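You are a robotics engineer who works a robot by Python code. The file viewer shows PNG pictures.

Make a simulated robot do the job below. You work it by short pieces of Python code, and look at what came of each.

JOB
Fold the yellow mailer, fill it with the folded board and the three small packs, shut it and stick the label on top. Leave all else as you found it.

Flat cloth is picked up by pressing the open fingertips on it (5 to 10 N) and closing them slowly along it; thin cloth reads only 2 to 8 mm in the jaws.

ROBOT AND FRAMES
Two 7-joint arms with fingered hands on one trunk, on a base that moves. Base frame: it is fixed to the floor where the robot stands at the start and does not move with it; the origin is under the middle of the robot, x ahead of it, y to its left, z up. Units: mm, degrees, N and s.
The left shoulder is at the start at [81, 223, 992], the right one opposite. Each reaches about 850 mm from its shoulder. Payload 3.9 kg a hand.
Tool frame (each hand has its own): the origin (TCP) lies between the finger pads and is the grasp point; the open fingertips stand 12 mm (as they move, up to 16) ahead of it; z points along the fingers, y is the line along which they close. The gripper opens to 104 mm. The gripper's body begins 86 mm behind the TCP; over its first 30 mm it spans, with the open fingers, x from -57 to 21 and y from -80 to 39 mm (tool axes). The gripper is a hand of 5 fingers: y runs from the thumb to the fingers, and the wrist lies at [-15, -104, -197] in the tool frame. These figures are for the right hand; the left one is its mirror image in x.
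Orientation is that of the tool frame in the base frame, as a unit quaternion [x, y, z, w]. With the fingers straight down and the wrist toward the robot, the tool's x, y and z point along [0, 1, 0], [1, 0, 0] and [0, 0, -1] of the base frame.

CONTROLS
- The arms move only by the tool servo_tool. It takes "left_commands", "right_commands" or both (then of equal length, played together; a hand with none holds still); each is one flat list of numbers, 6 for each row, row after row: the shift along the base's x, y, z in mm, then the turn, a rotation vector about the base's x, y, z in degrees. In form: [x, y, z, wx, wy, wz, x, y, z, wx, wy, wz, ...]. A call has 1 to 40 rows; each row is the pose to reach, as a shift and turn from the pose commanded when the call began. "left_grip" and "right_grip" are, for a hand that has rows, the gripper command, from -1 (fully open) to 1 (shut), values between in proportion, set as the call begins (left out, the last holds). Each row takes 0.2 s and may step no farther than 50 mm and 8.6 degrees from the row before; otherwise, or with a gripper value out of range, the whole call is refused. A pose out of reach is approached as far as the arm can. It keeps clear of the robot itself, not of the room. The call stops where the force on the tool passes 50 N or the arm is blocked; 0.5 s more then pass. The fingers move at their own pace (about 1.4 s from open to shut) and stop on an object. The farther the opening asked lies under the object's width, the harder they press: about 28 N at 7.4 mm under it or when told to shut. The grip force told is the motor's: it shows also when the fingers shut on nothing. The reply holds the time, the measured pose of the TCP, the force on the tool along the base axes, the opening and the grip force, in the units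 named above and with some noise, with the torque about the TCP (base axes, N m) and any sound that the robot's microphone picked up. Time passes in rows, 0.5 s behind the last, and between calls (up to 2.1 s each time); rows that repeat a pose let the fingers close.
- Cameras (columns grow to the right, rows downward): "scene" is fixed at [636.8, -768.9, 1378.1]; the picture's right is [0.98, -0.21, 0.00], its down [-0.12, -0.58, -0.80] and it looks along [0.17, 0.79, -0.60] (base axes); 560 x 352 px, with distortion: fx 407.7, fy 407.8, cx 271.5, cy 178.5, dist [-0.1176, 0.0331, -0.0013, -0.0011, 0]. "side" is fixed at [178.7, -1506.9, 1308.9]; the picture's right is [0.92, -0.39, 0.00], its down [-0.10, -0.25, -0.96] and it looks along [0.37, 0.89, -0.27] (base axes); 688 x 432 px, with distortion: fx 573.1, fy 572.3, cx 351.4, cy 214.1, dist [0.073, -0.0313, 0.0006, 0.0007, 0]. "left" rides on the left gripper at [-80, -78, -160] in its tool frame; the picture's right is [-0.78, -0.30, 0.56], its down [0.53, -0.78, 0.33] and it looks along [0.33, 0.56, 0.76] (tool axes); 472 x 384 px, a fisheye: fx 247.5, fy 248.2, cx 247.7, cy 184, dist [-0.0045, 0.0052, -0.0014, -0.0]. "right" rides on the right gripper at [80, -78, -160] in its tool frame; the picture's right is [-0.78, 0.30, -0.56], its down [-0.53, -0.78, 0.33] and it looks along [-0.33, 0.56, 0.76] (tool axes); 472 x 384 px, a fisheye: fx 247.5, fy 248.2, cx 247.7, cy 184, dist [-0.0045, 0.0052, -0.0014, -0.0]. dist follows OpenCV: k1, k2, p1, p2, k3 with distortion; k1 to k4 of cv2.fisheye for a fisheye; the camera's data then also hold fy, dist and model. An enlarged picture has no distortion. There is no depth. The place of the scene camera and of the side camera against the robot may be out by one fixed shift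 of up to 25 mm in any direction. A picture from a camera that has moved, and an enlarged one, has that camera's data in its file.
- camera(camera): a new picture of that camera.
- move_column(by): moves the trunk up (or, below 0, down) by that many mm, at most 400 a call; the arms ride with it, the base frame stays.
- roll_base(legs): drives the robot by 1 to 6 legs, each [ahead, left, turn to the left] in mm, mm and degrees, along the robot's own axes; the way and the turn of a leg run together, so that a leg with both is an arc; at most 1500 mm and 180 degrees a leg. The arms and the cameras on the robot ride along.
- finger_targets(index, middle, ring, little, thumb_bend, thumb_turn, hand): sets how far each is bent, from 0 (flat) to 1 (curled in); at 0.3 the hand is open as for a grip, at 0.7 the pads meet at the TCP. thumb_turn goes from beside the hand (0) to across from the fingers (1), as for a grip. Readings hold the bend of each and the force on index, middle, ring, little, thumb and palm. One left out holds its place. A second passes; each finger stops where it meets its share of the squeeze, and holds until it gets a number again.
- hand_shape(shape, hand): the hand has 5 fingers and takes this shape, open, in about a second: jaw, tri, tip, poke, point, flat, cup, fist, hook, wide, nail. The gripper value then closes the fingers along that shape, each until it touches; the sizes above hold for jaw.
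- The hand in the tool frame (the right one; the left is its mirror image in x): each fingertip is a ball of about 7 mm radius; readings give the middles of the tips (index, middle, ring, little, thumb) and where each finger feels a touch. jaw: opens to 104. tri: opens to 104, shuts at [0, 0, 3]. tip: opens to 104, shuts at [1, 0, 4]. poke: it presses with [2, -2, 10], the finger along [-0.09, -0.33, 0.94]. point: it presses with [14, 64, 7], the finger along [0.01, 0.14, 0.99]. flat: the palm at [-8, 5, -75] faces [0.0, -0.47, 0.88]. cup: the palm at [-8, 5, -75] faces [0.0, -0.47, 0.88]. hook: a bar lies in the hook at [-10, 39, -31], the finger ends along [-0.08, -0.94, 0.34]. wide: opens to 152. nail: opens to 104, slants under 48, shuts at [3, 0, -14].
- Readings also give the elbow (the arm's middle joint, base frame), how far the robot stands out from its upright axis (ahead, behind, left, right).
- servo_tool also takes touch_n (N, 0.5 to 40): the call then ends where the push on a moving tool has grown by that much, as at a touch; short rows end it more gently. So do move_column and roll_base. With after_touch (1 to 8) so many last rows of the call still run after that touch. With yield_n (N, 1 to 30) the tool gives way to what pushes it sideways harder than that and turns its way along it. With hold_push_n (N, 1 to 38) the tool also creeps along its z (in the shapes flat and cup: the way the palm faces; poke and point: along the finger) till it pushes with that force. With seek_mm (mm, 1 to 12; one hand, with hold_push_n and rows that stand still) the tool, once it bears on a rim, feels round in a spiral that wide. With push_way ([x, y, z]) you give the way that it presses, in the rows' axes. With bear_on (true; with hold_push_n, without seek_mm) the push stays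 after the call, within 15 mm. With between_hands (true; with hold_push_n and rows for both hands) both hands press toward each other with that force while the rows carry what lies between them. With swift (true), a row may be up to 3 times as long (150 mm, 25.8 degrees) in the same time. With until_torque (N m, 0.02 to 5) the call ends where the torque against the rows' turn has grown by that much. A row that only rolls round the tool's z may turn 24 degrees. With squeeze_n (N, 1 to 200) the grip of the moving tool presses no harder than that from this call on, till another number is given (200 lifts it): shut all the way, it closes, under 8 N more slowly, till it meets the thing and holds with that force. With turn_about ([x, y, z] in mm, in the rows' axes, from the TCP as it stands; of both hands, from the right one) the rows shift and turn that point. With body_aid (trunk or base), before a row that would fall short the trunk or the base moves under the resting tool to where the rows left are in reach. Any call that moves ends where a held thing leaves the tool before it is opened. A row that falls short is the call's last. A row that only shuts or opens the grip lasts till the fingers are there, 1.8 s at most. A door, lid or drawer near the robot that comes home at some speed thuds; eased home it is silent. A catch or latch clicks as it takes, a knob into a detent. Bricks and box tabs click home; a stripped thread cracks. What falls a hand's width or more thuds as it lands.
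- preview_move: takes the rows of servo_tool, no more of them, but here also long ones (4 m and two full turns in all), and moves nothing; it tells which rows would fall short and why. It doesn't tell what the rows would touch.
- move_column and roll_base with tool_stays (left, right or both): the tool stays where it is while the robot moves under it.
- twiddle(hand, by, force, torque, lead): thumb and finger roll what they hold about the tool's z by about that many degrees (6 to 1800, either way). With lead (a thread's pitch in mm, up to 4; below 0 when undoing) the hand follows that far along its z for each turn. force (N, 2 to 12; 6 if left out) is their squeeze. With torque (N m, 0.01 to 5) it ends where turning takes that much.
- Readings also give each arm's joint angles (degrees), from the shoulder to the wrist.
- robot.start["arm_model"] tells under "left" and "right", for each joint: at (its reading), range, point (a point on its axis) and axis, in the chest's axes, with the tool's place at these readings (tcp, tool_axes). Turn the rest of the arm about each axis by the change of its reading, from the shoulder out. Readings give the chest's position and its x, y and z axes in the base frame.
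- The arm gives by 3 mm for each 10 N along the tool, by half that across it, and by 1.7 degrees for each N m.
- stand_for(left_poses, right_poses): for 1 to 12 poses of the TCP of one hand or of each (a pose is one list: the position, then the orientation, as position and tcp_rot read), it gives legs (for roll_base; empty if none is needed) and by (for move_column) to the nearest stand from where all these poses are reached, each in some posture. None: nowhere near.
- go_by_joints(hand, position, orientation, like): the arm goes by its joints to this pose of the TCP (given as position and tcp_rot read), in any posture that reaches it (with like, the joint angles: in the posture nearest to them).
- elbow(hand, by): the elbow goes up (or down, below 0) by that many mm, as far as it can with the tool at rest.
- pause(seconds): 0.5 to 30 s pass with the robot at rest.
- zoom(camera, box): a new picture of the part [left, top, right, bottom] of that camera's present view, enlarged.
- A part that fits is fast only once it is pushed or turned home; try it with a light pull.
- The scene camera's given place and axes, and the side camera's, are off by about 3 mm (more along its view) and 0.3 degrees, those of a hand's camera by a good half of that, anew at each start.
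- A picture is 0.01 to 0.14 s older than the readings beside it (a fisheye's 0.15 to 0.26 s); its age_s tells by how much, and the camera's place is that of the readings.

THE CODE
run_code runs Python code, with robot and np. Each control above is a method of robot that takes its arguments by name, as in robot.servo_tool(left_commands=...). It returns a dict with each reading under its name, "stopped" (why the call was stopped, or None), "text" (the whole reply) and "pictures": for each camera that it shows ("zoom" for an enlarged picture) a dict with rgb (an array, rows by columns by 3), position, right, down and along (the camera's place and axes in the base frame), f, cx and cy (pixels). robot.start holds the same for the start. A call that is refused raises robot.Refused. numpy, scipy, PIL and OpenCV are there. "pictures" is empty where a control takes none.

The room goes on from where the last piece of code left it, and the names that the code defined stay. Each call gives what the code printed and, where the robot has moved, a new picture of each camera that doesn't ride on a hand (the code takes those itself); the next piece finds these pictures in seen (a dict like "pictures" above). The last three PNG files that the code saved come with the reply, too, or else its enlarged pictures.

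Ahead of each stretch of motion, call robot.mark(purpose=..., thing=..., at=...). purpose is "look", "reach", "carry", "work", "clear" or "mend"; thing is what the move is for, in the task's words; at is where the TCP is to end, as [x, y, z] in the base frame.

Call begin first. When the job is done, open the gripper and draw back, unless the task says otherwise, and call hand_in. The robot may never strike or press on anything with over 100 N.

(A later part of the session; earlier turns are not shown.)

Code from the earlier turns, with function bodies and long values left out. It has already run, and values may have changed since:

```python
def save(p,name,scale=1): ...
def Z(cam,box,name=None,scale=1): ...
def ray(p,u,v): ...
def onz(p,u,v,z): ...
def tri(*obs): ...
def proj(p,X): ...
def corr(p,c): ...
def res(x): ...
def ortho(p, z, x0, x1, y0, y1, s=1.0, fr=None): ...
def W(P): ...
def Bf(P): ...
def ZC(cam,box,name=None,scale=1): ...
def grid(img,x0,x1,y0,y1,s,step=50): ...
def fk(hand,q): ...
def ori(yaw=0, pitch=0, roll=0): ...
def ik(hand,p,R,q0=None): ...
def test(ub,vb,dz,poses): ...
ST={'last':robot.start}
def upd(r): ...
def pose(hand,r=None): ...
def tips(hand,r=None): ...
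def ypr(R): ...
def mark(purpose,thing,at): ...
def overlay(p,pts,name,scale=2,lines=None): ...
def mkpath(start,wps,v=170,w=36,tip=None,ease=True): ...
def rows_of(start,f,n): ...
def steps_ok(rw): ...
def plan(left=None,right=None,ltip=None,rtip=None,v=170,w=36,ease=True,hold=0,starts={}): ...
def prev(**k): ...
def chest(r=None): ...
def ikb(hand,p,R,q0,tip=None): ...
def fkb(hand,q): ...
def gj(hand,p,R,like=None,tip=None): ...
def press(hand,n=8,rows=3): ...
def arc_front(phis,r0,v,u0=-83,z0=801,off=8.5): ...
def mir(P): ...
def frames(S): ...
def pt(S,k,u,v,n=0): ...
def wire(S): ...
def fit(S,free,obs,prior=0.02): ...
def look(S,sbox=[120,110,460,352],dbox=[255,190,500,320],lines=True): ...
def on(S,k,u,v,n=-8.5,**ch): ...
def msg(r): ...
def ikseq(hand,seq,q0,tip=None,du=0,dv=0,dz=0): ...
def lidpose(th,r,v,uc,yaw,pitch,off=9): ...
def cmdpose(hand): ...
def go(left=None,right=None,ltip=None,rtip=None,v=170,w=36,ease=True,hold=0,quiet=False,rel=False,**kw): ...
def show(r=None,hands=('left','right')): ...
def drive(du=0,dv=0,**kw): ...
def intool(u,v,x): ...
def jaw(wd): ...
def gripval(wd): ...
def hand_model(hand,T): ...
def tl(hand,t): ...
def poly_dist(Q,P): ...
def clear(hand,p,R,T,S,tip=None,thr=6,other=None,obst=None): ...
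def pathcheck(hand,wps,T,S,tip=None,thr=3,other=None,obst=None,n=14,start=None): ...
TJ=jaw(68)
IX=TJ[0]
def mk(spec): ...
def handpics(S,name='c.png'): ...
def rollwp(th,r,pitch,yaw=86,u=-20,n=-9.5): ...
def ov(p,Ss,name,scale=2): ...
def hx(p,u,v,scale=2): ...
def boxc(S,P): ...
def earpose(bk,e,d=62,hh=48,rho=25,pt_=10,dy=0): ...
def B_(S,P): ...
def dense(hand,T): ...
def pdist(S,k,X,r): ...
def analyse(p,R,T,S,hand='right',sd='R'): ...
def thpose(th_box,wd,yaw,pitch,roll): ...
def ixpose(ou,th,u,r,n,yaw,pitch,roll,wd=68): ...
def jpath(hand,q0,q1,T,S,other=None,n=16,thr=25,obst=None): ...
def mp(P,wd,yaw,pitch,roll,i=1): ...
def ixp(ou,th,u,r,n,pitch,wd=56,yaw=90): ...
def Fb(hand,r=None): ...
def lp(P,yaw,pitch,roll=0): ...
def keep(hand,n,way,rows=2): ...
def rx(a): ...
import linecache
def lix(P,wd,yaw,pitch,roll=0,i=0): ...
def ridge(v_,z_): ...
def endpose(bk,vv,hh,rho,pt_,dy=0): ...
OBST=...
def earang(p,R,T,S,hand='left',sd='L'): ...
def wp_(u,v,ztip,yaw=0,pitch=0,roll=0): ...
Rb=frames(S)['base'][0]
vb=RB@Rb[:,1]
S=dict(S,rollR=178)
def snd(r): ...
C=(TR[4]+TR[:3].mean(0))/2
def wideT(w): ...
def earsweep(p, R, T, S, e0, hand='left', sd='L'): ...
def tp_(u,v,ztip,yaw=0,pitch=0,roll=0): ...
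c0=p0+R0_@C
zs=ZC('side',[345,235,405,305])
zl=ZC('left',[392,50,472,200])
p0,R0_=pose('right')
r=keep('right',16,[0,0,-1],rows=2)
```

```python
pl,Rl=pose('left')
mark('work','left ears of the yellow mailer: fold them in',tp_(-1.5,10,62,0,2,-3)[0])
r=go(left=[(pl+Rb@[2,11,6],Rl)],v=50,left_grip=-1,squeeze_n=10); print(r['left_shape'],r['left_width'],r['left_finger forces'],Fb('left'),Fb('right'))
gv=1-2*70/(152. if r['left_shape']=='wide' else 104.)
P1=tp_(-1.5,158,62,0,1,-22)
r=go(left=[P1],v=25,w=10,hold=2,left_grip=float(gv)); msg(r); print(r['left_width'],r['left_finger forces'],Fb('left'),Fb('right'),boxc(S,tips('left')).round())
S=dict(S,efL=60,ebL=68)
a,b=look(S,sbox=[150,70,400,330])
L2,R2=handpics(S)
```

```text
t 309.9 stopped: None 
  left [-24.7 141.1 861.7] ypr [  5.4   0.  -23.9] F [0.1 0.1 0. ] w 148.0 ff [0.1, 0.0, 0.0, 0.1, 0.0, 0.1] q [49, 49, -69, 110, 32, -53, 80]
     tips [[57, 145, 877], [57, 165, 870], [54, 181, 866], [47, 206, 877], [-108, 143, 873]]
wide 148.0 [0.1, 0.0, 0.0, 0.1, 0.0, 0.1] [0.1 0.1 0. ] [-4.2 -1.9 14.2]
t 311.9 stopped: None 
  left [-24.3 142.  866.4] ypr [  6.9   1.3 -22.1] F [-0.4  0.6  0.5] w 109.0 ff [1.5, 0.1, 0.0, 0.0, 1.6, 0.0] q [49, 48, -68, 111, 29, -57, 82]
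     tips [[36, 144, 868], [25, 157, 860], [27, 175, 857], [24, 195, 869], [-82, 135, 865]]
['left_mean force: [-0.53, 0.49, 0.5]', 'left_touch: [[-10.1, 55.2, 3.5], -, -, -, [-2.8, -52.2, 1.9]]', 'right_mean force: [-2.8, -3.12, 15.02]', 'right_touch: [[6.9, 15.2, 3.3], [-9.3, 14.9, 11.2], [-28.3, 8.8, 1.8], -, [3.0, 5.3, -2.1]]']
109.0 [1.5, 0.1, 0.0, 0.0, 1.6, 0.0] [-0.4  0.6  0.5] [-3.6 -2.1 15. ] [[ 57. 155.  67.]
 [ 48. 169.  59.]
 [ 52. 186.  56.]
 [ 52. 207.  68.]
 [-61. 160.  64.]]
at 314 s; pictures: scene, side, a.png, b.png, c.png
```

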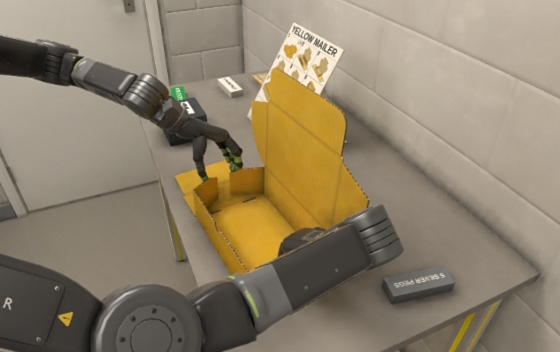

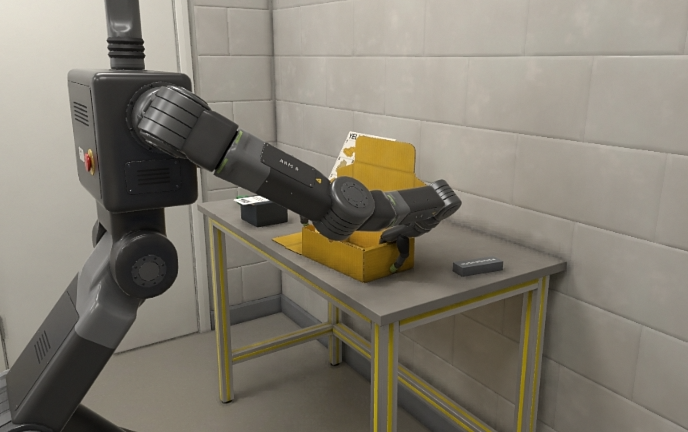

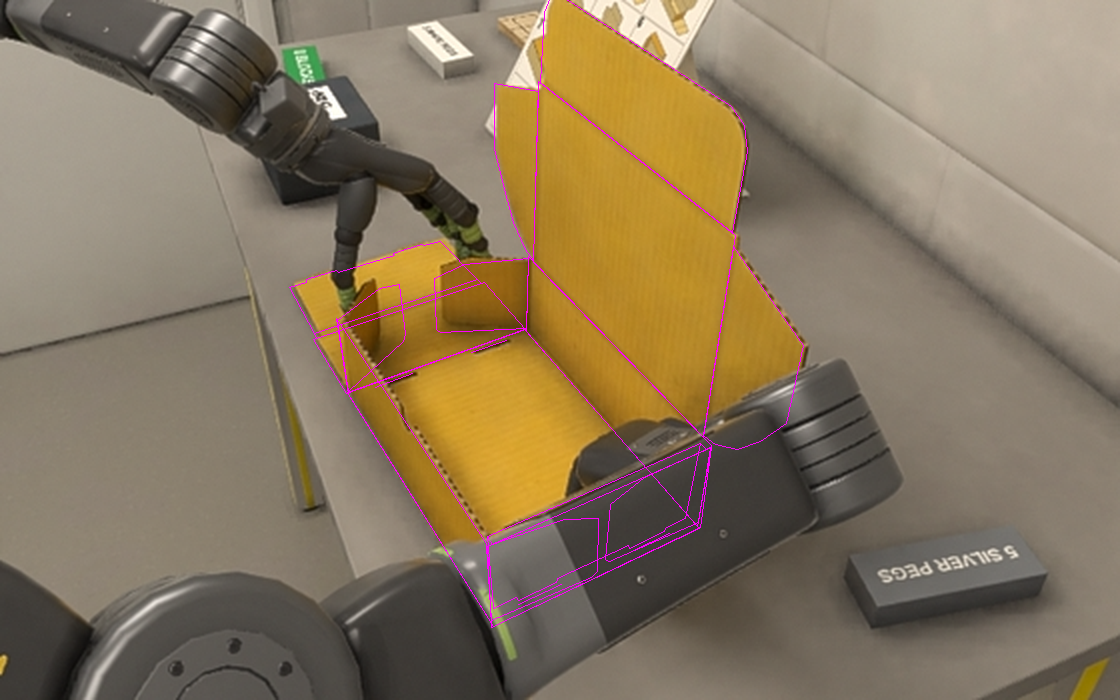

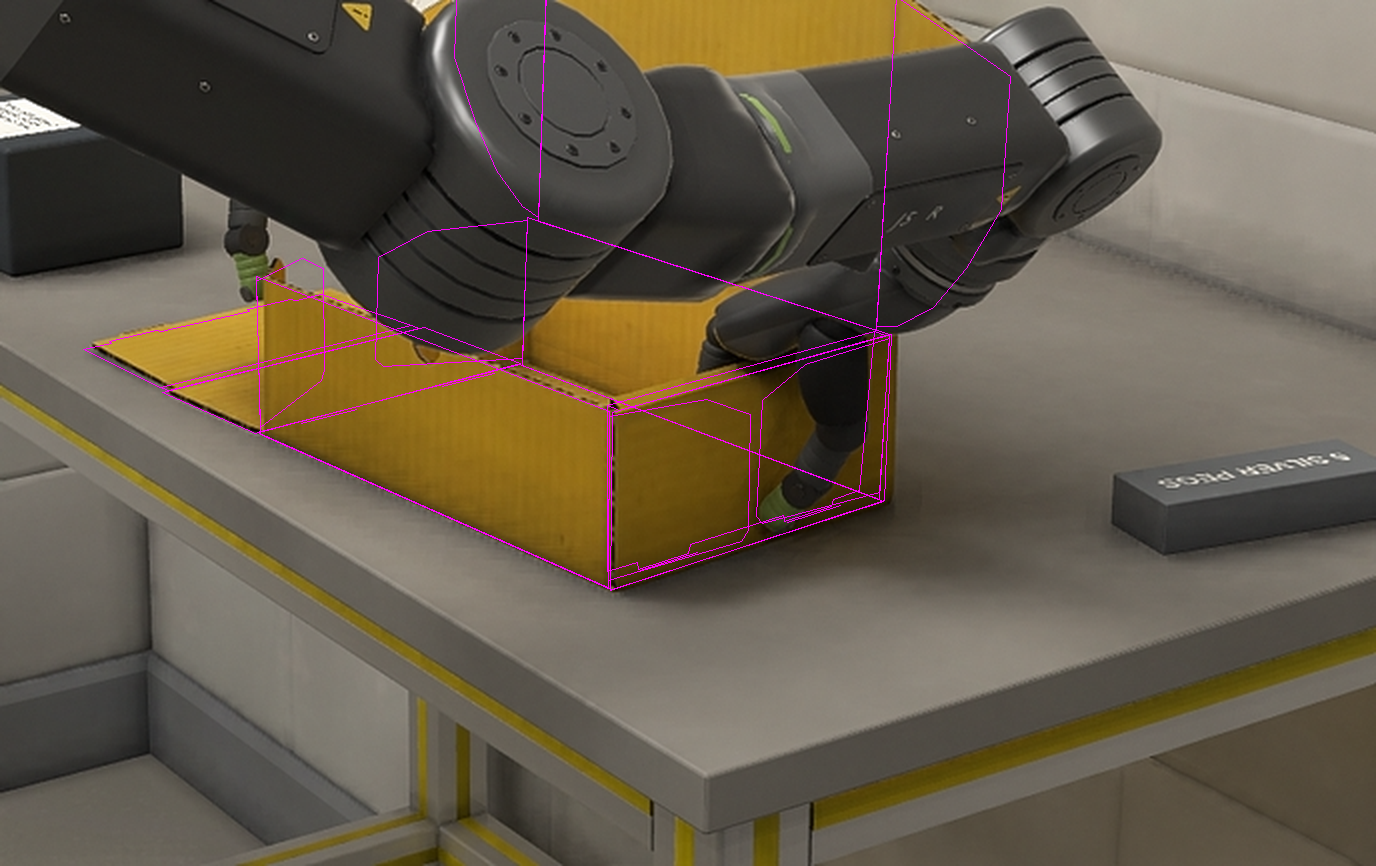

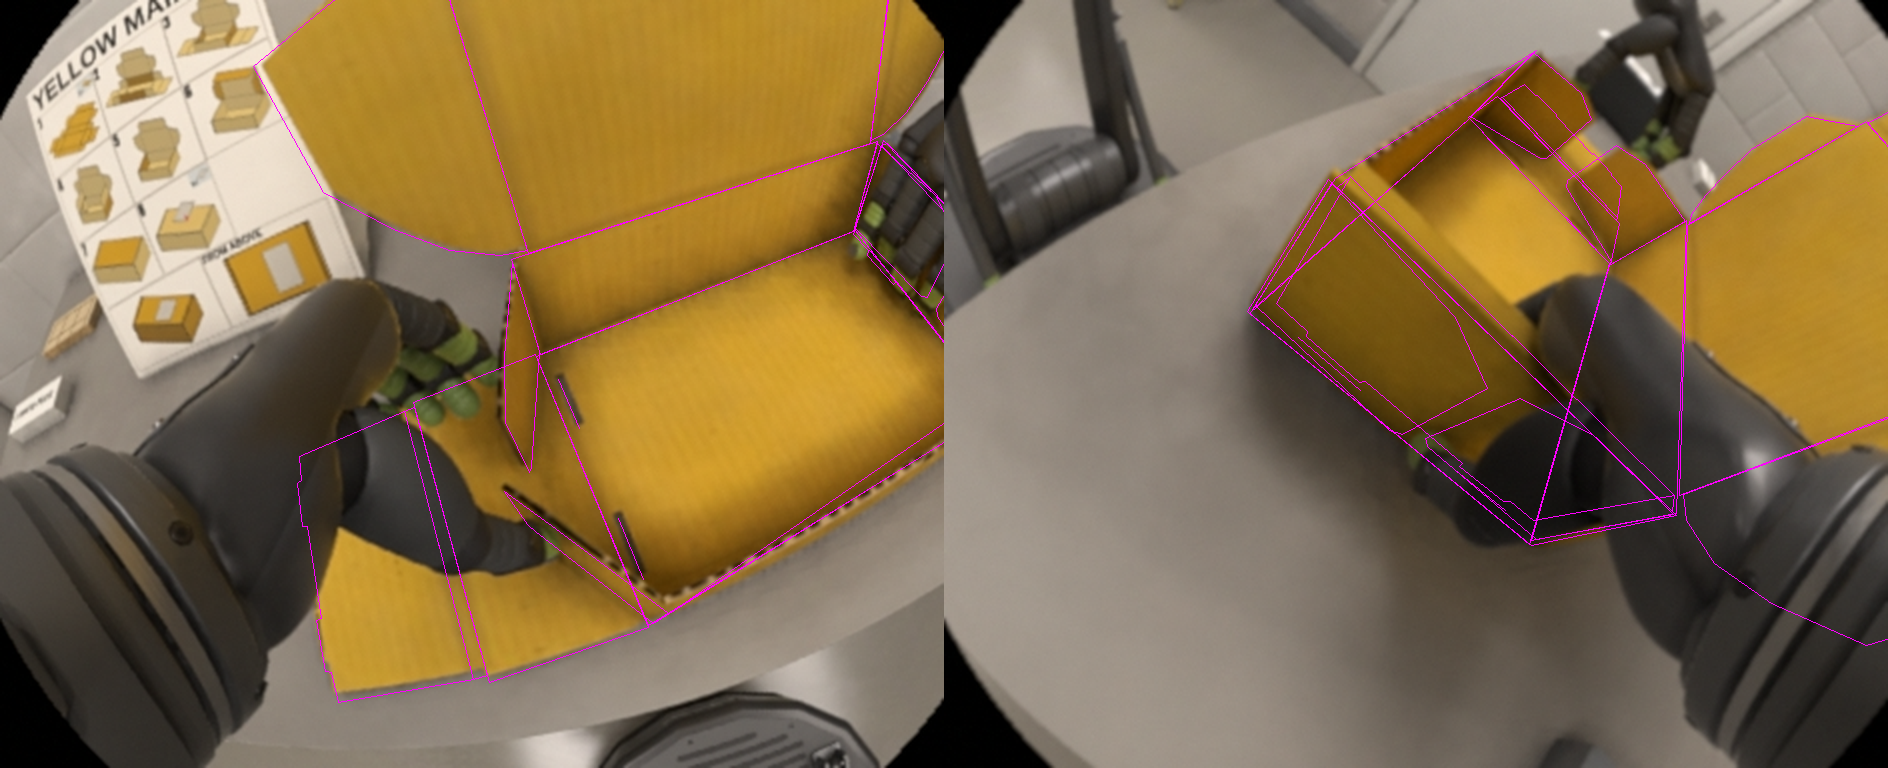

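```python
STK=[tp_(-1.5,135,58,0,2,-19),tp_(-1.5,100,56,0,2,-14),tp_(-1.5,65,56,0,2,-9),tp_(-1.5,38,57,0,2,-5),tp_(-6,12,66,-2,4,-2)]
TR=np.array(ST['last']['right_fingertips']); OR=('right',)+pose('right')+(TR,)
pathcheck('left',STK,jaw(74),dict(S,efL=0,ebL=0),thr=4,other=OR)
r=go(left=STK,v=85,left_grip=float(1-2*74/152.),squeeze_n=26); snd(r); print(r['left_width'],r['left_finger forces'],Fb('left'),Fb('right'),r['right_finger forces'],boxc(S,tips('left')).round())
S=dict(S,efL=88,ebL=88)
a,b=look(S,sbox=[150,70,400,330])
L2,R2=handpics(S)
```

```text
left path: clear
t 317.1 stopped: None 
  left [ -4.3  -2.6 872.1] ypr [ 4.8  3.6 -1.9] F [-0.2 -0.7  0. ] w 75.8 ff [0.0, 0.0, 0.0, 0.0, 0.1, 0.0] q [60, 15, -78, 95, 21, -86, 81]
     tips [[40, -4, 872], [39, 12, 870], [39, 29, 874], [34, 43, 887], [-48, -6, 867]]
[]
75.8 [0.0, 0.0, 0.0, 0.0, 0.1, 0.0] [-0.3 -0.6  0. ] [-5.4 -3.2 16.1] [4.9, 14.6, 2.8, 0.2, 15.1, 0.0] [[ 44.   7.  71.]
 [ 45.  23.  69.]
 [ 47.  40.  73.]
 [ 44.  55.  86.]
 [-44.  15.  66.]]
at 317 s; pictures: scene, side, a.png, b.png, c.png
```

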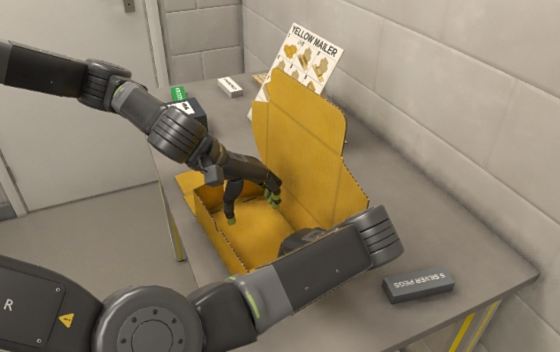

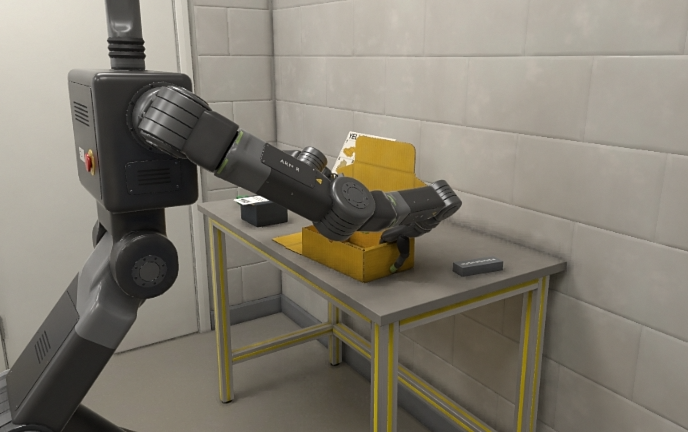

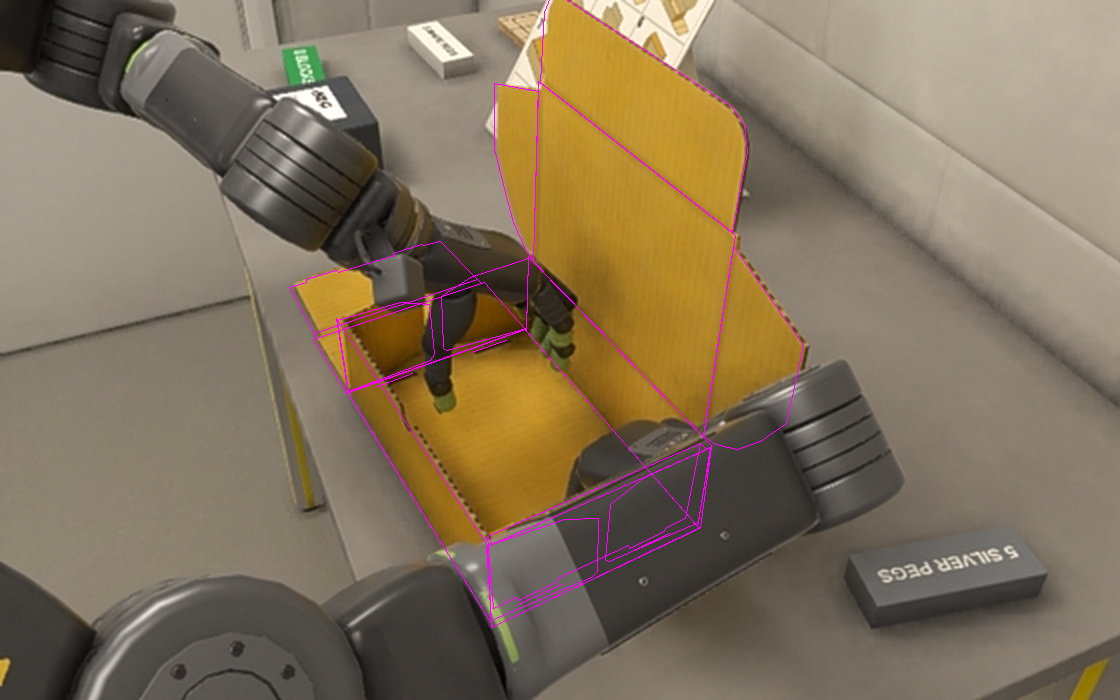

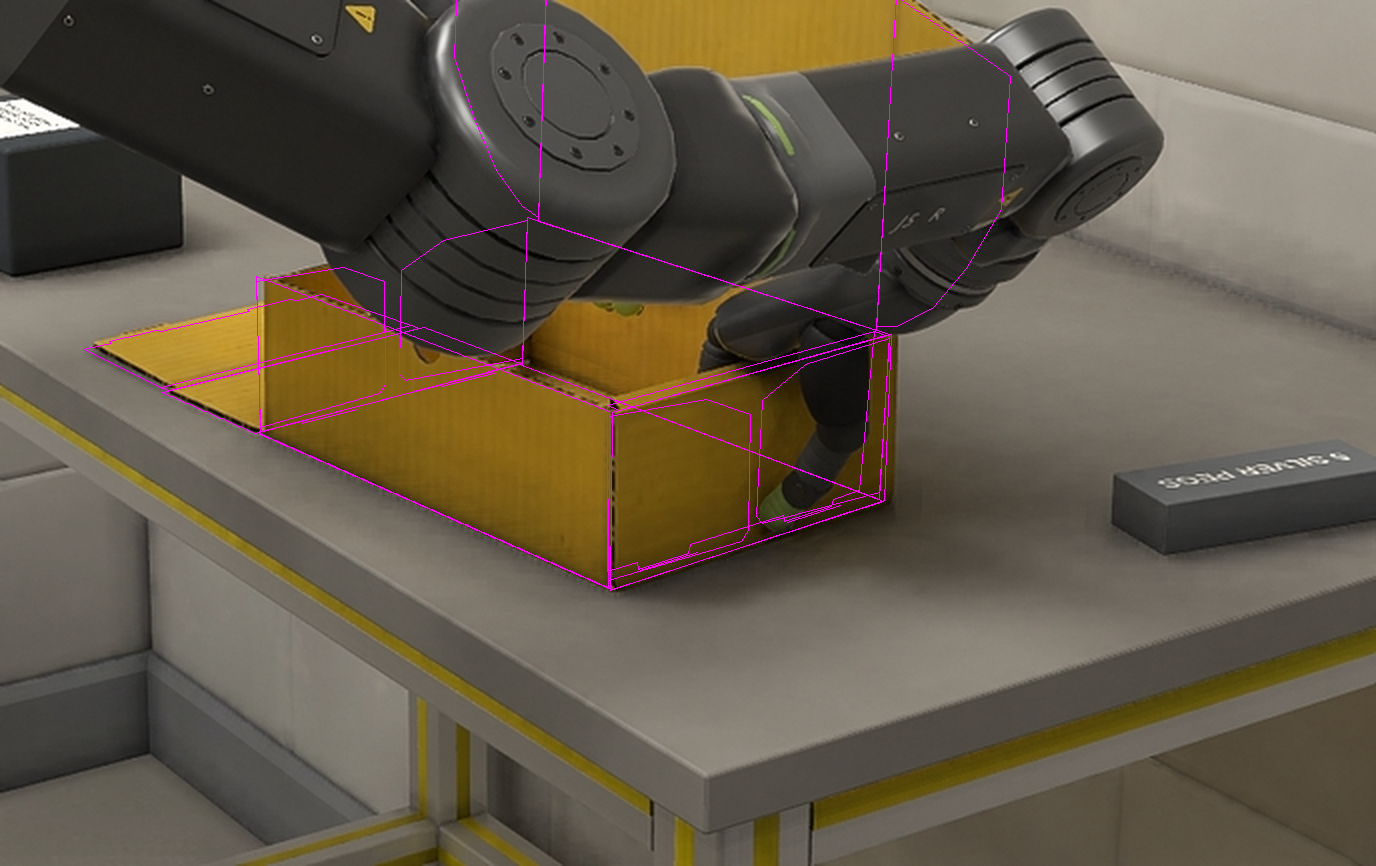

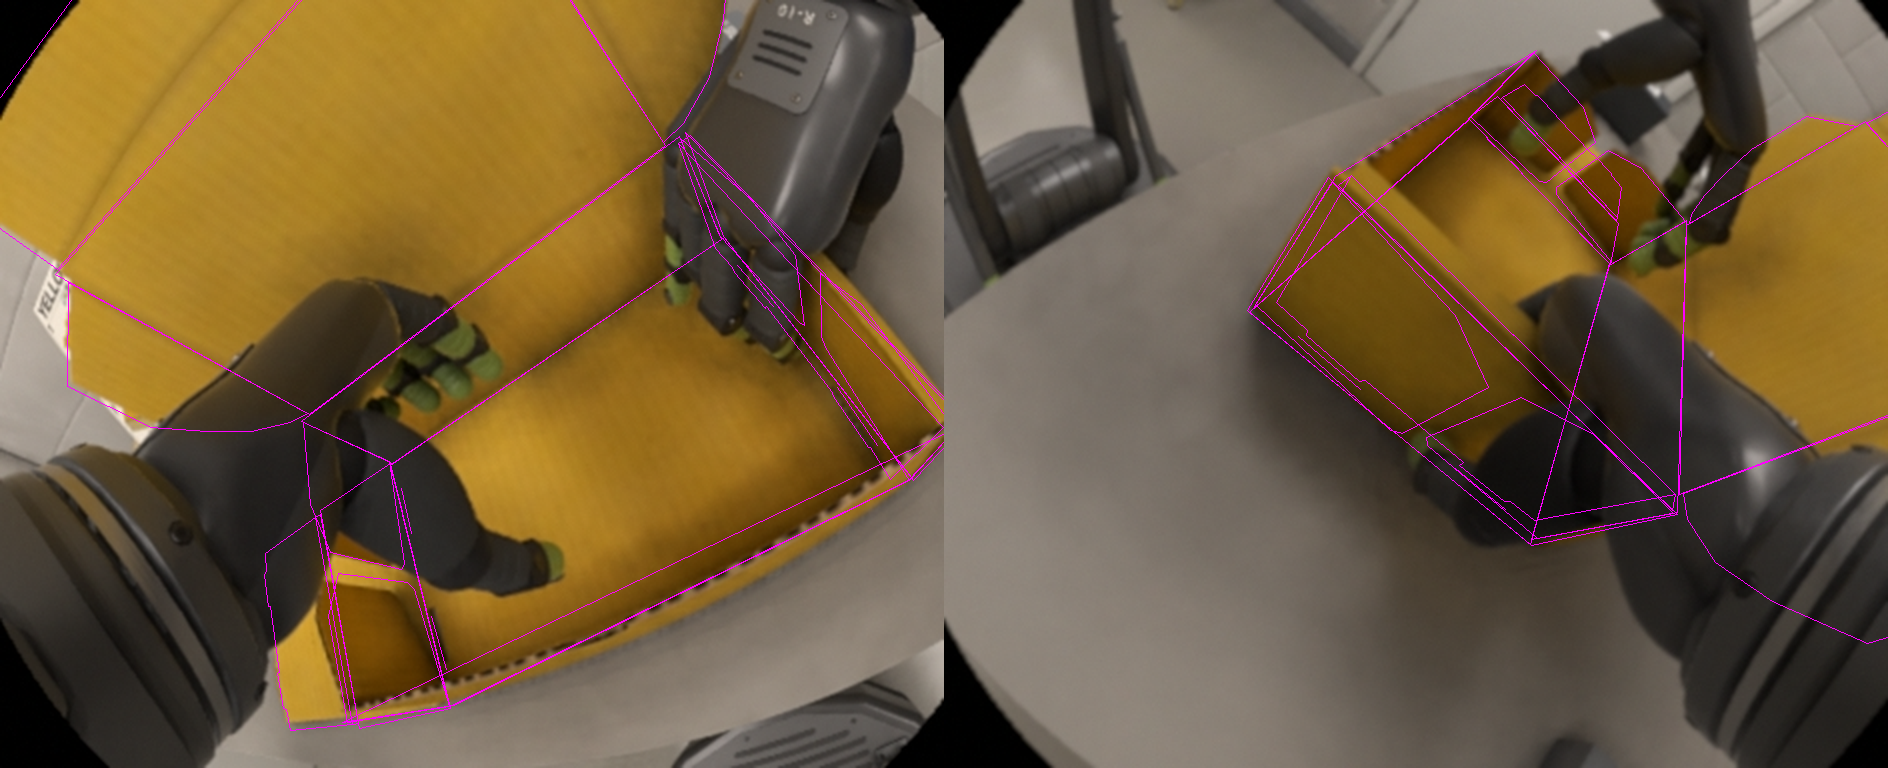

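```python
S=dict(S,efL=82,ebL=88,rollR=180)
H=lix((-54,-123.5,100),50,-10,22)
W2=[(B_(S,(-45,-25,100)),ori(S['yaw']-6,12)),(H[0]+Rb@[0,28,16],ori(S['yaw']-10,21)),H]
pathcheck('left',W2,jaw(56),S,other=OR,thr=5); print(clear('left',H[0]-[0,0,14],H[1],jaw(50),S,other=OR,thr=4))
X,rr,N=hand_model('left',jaw(50)); X=X@H[1].T+H[0]-[0,0,14]; Y,r2,N2=hand_model('right',TR); Y=Y@OR[2].T+OR[1]; D=np.linalg.norm(X[:,None]-Y,axis=2)-rr[:,None]-r2
for nm in ('cam','palm','flange','index1'):
    m=np.array([n==nm for n in N2]); print(nm,D[:,m].min().round())
mark('reach','top of the right wall of the yellow mailer',H[0])
r=go(left=W2,v=130,left_grip=float(1-2*50/152.)); print(Fb('right'),boxc(S,tips('left')).round(1))
zl=ZC('left',[220,140,310,260]); zs=ZC('side',[355,235,395,285]); ix=tips('left')[0]
for p_,n in ((zl,'a.png'),(zs,'b.png')): overlay(p_,[ix],n,2,ridge(-122.6,84.5))
```

```text
left path: ['5/14: front/thumb2 3', '6/14: front/thumb2 3', '14/14: HAND middle2/index1 23']
efR/index2 3, outR/index2 -0, spR/index2 -2, inR/index2 -2, HAND middle2/index1 24
cam 82.0
palm 26.0
flange 70.0
index1 24.0
t 319.3 stopped: None 
  left [ -71.9 -137.7  892. ] ypr [-3.3 22.3  0.2] F [ 0.   0.6 -0.2] w 50.4 ff [0.1, 0.0, 0.0, 0.0, 0.0, 0.0] q [59, -4, -92, 94, -1, -95, 91]
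     tips [[-41, -145, 901], [-40, -128, 901], [-40, -112, 905], [-41, -97, 917], [-101, -136, 877]]
[-3.9 -2.3 17.5] [[ -53.2 -123.4  100.2]
 [ -49.6 -106.4   99.7]
 [ -48.1  -90.1  104. ]
 [ -47.5  -75.8  116. ]
 [-111.5 -107.1   75.8]]
at 319 s; pictures: scene, side, a.png, b.png
```

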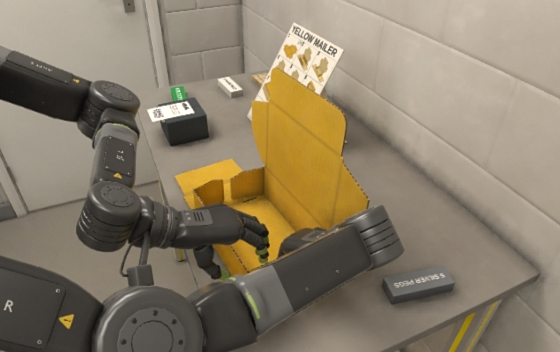

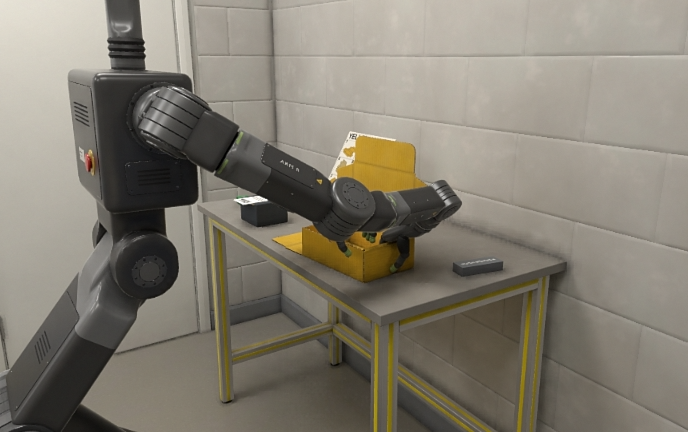

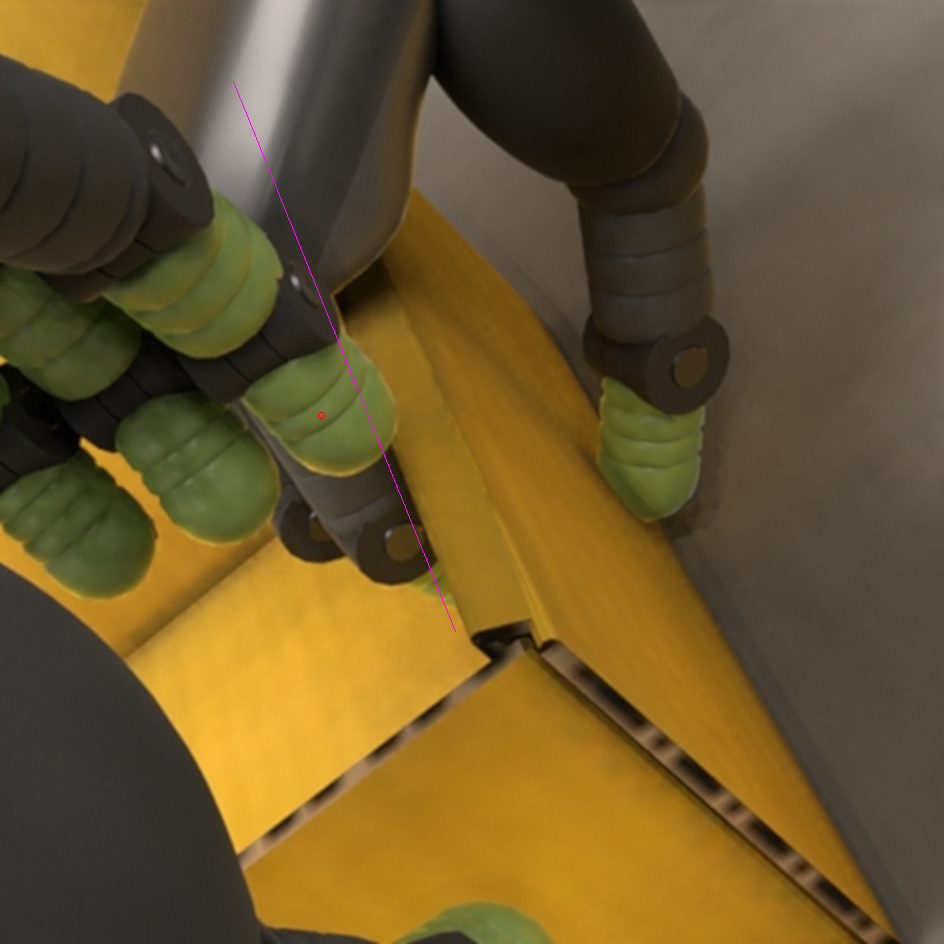

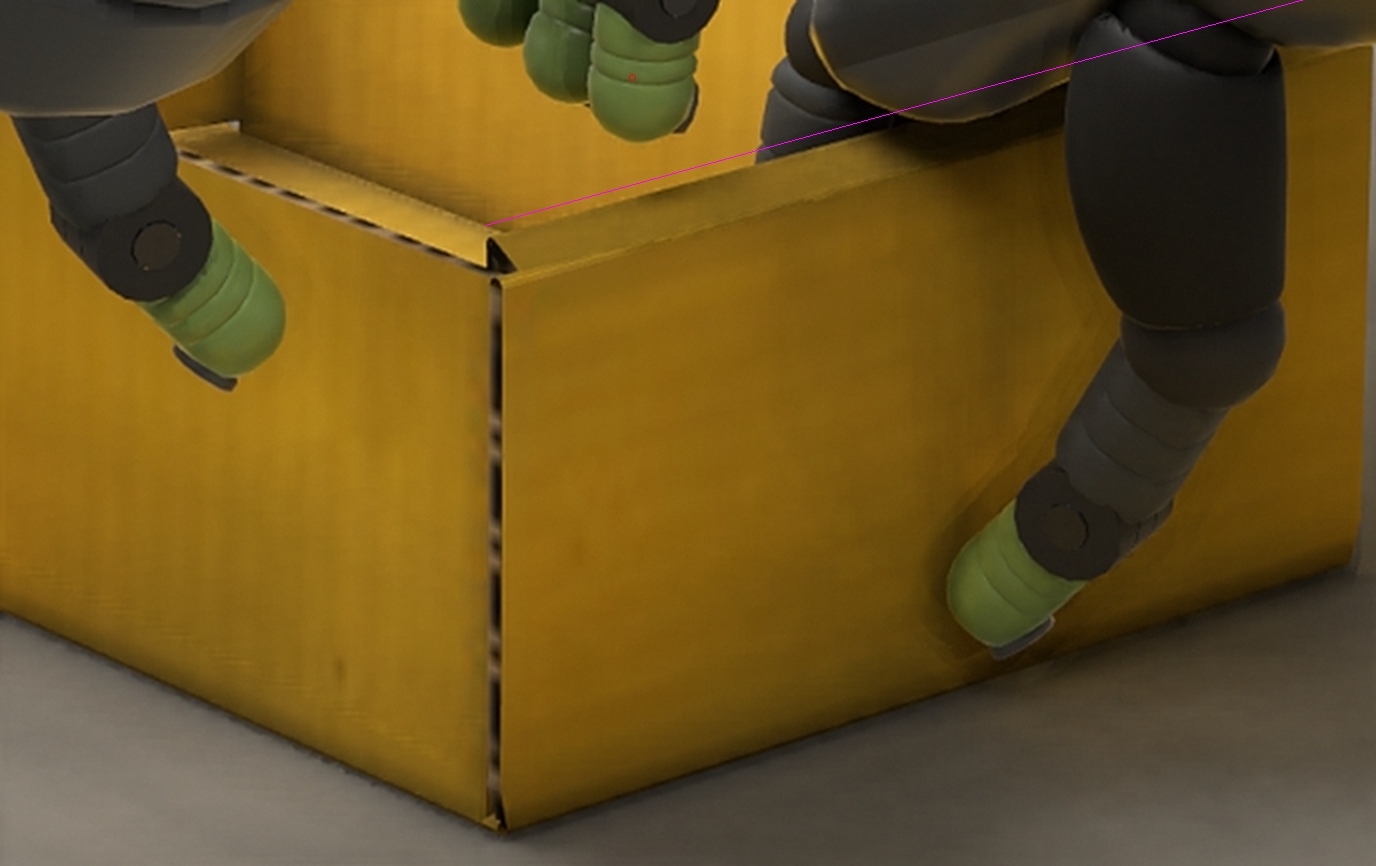

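```python
p0,R0_=pose('left')
mark('work','top of the right wall of the yellow mailer: press it down till the tabs click',p0+Rb@[0,0,-14])
r=go(left=[(p0+Rb@[0,0,-9],R0_)],v=30,rel=True,quiet=True)
way=np.array([0,0,-1.])+0.2*vb; way/=np.linalg.norm(way)
r=keep('left',30,way,rows=7); show(r); msg(r); snd(r)
print(r['right_bend'],r['right_finger forces'],Fb('right'),Fb('left'),boxc(S,tips('left')).round(1)[0])
zl=ZC('left',[220,140,310,260]); zs=ZC('side',[355,235,395,285])
for p_,n in ((zl,'a.png'),(zs,'b.png')): overlay(p_,None,n,2,ridge(-122.6,84.5))
```

```text
t 322.2 stopped: None ['heard: click, click']
  left [ -76.  -137.8  875.6] ypr [-3.7 25.4 -0.7] F [-6.1  0.1 19.7] w 52.9 ff [28.8, 0.0, 0.0, 0.0, 0.1, 0.0] q [57, -3, -95, 93, -6, -93, 93]
     tips [[-43, -145, 888], [-44, -128, 886], [-45, -112, 890], [-47, -97, 901], [-104, -136, 859]]
  right [  22.6 -149.2  814.8] ypr [105.3   3.2  -0.4] F [ 0.5 -2.2 14.6] w 5.6 ff [4.4, 21.8, 2.3, 0.0, 15.8, 0.0] q [56, 19, -44, 43, 85, -88, -95]
     tips [[11, -131, 812], [30, -129, 810], [47, -127, 813], [54, -94, 832], [19, -149, 817]]
['left_mean force: [-6.02, -1.04, 19.66]', 'left_touch: [[-2.5, 38.8, 11.1], -, -, -, -]', 'right_mean force: [0.87, -2.03, 14.58]', 'right_touch: [[7.2, 15.2, 4.4], [-9.2, 14.6, 10.5], [-28.3, 10.2, 3.2], -, [2.5, 5.1, -1.6]]', 'heard: click, click']
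['heard: click, click']
[0.6, 0.61, 0.62, 0.41, 0.81, 1.0] [4.4, 21.8, 2.3, 0.0, 15.8, 0.0] [ 0.2 -2.2 14.6] [-6.1  0.8 19.7] [ -54.5 -123.    86.9]
at 322 s; pictures: scene, side, a.png, b.png
```

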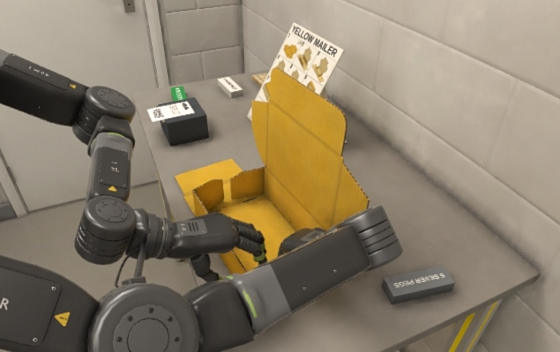

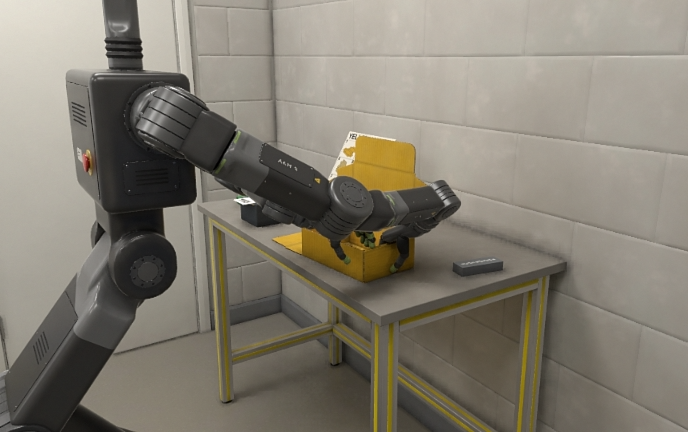

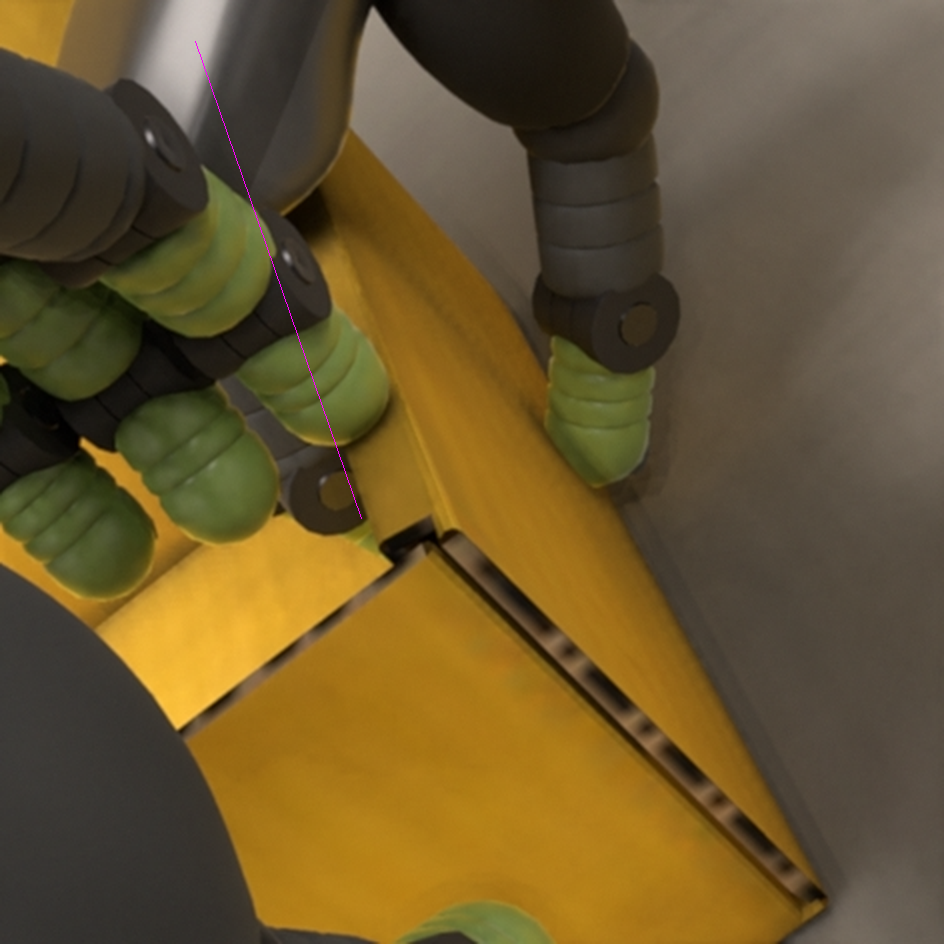

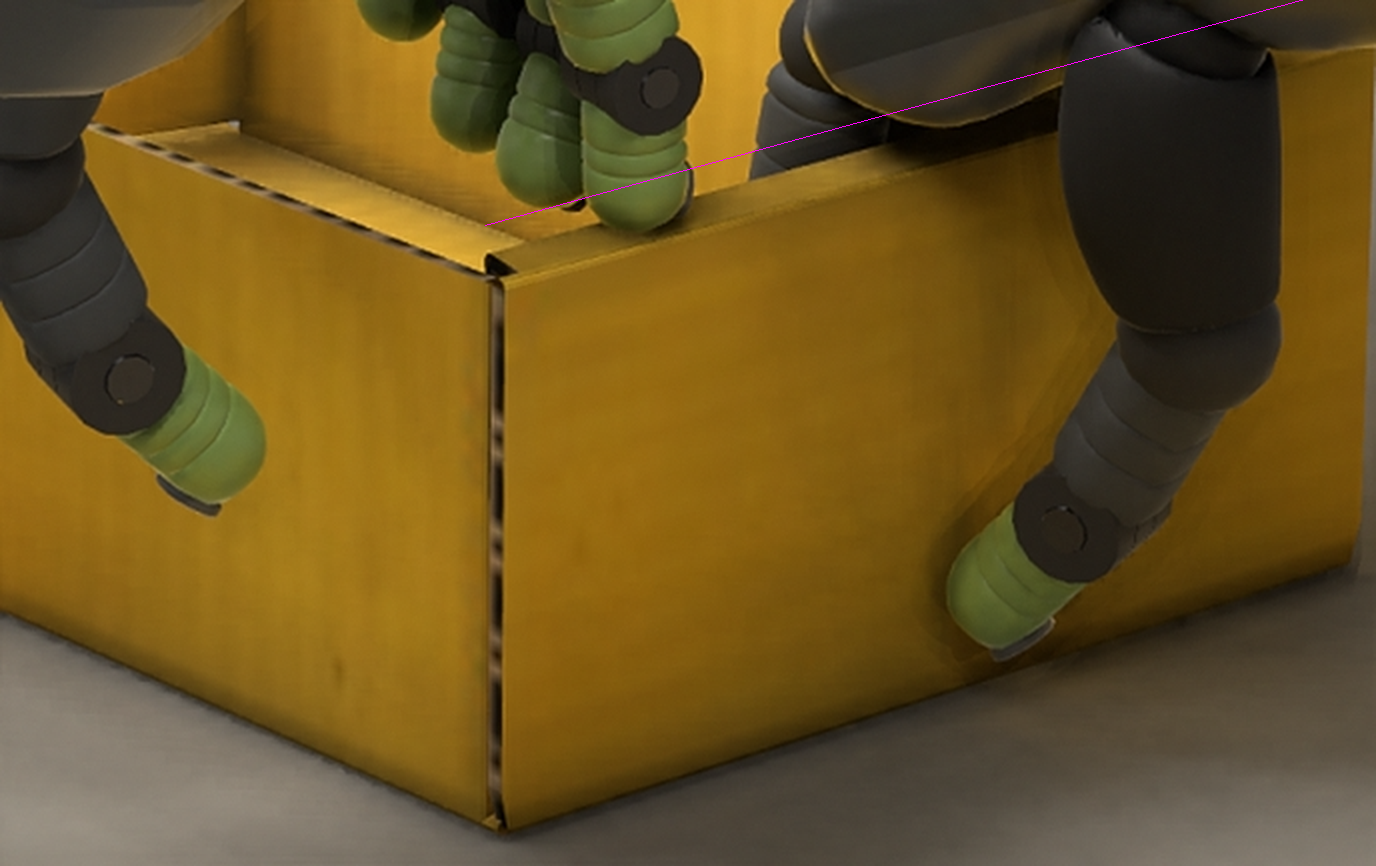

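```python
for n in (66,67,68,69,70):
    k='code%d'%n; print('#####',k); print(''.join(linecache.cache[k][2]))
print(TJ,IX)
```

```text
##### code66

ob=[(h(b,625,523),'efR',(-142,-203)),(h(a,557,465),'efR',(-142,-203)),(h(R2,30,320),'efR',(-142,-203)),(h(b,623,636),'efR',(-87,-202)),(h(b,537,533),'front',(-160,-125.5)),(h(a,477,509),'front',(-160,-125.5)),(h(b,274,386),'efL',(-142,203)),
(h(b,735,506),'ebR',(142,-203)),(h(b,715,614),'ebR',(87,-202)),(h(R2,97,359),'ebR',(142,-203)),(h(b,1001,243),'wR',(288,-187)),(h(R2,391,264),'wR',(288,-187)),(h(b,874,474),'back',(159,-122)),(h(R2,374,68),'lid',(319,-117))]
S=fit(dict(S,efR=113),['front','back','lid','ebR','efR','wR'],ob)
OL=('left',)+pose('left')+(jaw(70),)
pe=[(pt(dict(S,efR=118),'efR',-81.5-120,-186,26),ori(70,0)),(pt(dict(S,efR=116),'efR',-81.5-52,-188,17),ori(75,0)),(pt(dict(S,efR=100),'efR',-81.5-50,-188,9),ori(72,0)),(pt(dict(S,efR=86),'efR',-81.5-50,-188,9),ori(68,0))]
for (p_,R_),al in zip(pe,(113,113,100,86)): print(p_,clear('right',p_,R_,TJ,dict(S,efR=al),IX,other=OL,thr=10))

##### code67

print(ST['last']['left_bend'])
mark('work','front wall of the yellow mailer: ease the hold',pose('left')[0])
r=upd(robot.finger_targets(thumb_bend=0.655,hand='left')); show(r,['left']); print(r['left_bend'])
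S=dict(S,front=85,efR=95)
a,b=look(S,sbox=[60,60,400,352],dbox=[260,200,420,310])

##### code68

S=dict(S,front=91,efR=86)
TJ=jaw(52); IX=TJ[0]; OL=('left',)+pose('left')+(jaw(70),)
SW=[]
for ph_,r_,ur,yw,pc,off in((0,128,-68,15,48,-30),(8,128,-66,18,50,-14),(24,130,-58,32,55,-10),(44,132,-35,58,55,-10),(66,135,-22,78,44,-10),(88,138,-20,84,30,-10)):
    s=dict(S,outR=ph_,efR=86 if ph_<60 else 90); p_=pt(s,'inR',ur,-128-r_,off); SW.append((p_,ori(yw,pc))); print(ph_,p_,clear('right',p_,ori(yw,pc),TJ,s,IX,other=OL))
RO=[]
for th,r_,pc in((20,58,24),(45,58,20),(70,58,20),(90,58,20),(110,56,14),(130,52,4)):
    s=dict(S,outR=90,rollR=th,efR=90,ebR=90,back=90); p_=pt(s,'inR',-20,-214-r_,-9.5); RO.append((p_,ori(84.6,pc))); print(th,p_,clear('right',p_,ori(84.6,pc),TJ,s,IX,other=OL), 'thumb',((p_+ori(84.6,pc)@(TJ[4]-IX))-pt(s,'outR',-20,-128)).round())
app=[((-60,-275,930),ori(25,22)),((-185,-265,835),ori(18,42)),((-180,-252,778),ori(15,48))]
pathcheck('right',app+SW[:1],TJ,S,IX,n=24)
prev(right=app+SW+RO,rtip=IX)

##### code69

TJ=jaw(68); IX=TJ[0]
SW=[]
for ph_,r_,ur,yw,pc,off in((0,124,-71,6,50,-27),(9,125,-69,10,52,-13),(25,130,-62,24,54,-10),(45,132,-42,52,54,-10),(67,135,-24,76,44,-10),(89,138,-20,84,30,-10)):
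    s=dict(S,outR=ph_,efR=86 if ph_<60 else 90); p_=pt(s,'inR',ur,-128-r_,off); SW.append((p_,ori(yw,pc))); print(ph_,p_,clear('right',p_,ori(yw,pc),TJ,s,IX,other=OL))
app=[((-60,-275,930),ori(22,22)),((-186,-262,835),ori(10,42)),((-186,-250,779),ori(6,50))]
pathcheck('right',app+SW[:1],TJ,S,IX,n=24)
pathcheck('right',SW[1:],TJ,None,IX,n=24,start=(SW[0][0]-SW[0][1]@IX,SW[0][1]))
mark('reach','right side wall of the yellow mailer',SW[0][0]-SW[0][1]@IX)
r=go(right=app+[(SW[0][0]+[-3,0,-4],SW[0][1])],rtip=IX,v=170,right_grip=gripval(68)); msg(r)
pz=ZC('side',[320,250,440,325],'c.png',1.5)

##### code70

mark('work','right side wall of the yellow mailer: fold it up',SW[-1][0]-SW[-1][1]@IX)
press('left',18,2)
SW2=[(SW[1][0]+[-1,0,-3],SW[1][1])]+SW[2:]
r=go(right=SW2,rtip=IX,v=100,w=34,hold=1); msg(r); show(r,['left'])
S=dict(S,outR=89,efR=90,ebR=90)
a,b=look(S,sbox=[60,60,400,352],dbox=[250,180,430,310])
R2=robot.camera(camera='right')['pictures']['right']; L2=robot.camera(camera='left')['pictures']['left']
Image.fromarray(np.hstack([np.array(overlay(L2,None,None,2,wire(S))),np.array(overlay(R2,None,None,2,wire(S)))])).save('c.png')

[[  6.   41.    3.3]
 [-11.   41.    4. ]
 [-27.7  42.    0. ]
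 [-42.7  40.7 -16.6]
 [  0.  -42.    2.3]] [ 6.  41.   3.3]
at 322 s; pictures: none, as the robot has not moved
```

```python
SH={'left':152.,'right':104.}
def gval(hand,w): return float(np.clip(1-2*w/SH[hand],-1,1))
S=dict(S,rollR=180,outR=90,front=90.5,back=87.5,outL=0,rollL=0)
S2=dict(S,u=S['u']-57)
def lxp(s,ou,th,u,r,n,yaw,pitch,wd,roll=0):
    R=ori(yaw+s['yaw'],pitch,roll); return pt(dict(s,outL=ou,rollL=th),'inL',u,214+r,n)-R@tl('left',jaw(wd))[0],R
TR=np.array(ST['last']['right_fingertips']); pr,Rr_=pose('right'); OR2=('right',pr+[-57,0,0],Rr_,TR)
spec=[(0,0,-72,38,-27,-8,50),(9,0,-71,39,-16,-10,47),(26,3,-66,44,-14,-13,39),(46,8,-62,46,-12,-21,30),(66,14,-52,48,-10,-44,26),(80,22,-35,50,-10,-68,26),(88,34,-18,50,-10,-84,26),(90,60,-8,50,-9.5,-88,22),(90,88,-5,51,-9,-90,18),(90,110,-4,55,-9,-90,9),(90,130,-4,60,-9,-90,2)]
q=[20,15,-30,100,0,-60,60]; LW=[]
for ou,th,u_,r_,n_,yw,pc in spec:
    p,R=lxp(S2,ou,th,u_,r_,n_,yw,pc,58); LW.append((p,R)); s=dict(S2,outL=ou,rollL=th)
    T=boxc(S2,p+tl('left',jaw(58))@R.T); q,e,mg,el=ikb('left',p,R,q)
    print((ou,th),p.round(),'ix',T[0].round(),'th',T[4].round(),q.round(),'e%.0f mg%d'%(e,mg),el.round(),clear('left',p,R,jaw(58),s,thr=5,other=OR2,obst=OBST))
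```

```text
(0, 0) [-187.  232.  749.] ix [-72. 252. -27.] th [-118.  265.  -82.] [-10.  47. -58. 103. -90. -62. 126.] e0 mg40 [-531.  461.  974.] inL/middle2 -4
(9, 0) [-187.  235.  781.] ix [-71. 254.   4.] th [-120.  269.  -49.] [-11.  53. -57. 113. -83. -60. 120.] e0 mg31 [-527.  486. 1001.] inL/ring2 -8
(26, 3) [-184.  234.  828.] ix [-66. 250.  47.] th [-121.  269.    2.] [-10.  62. -53. 127. -64. -55. 106.] e0 mg16 [-517.  515. 1041.] inL/index2 -8
(46, 8) [-178.  213.  878.] ix [-62. 224.  92.] th [-119.  253.   57.] [ -2.  69. -49. 139. -34. -49.  87.] e0 mg4 [-491.  534. 1078.] inL/index2 -9
(66, 14) [-156.  182.  913.] ix [-52. 180. 124.] th [-95. 231.  93.] [ 12.  74. -46. 136.   9. -25.  53.] e0 mg8 [-463.  544. 1109.] inL/index2 -3
(80, 22) [-122.  152.  924.] ix [-35. 141. 136.] th [-54. 204. 105.] [ 28.  65. -47. 120.  92. -28. -33.] e0 mg23 [-416.  524. 1082.] inL/index2 1
(88, 34) [-92. 126. 922.] ix [-18. 111. 133.] th [-19. 177. 102.] [ 32.  50. -40. 105. 104. -52. -55.] e0 mg39 [-368.  473. 1026.] inL/index2 1
(90, 60) [-77. 103. 909.] ix [ -8.  86. 118.] th [ -4. 154.  92.] [ 36.  41. -39.  99.  97. -60. -53.] e0 mg45 [-339.  438. 1007.] inL/middle2 0
(90, 88) [-72.  91. 888.] ix [-5. 72. 95.] th [  1. 142.  73.] [ 40.  39. -45.  95.  94. -61. -53.] e0 mg48 [-321.  426. 1011.] outL/thumb2 5, inL/middle2 -1
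(90, 110) [-70.  87. 871.] ix [-4. 68. 73.] th [  2. 140.  62.] [ 47.  38. -55.  95.  88. -61. -45.] e0 mg49 [-298.  422. 1030.] efL/thumb2 -2, ebL/thumb2 3, outL/thumb2 2, inL/middle2 -0
(90, 130) [-70.  89. 853.] ix [-4. 70. 50.] th [  2. 143.  49.] [ 52.  38. -64.  94.  85. -60. -40.] e0 mg50 [-280.  418. 1047.] efL/thumb2 -1, inL/middle2 -0
at 322 s; pictures: none, as the robot has not moved
```

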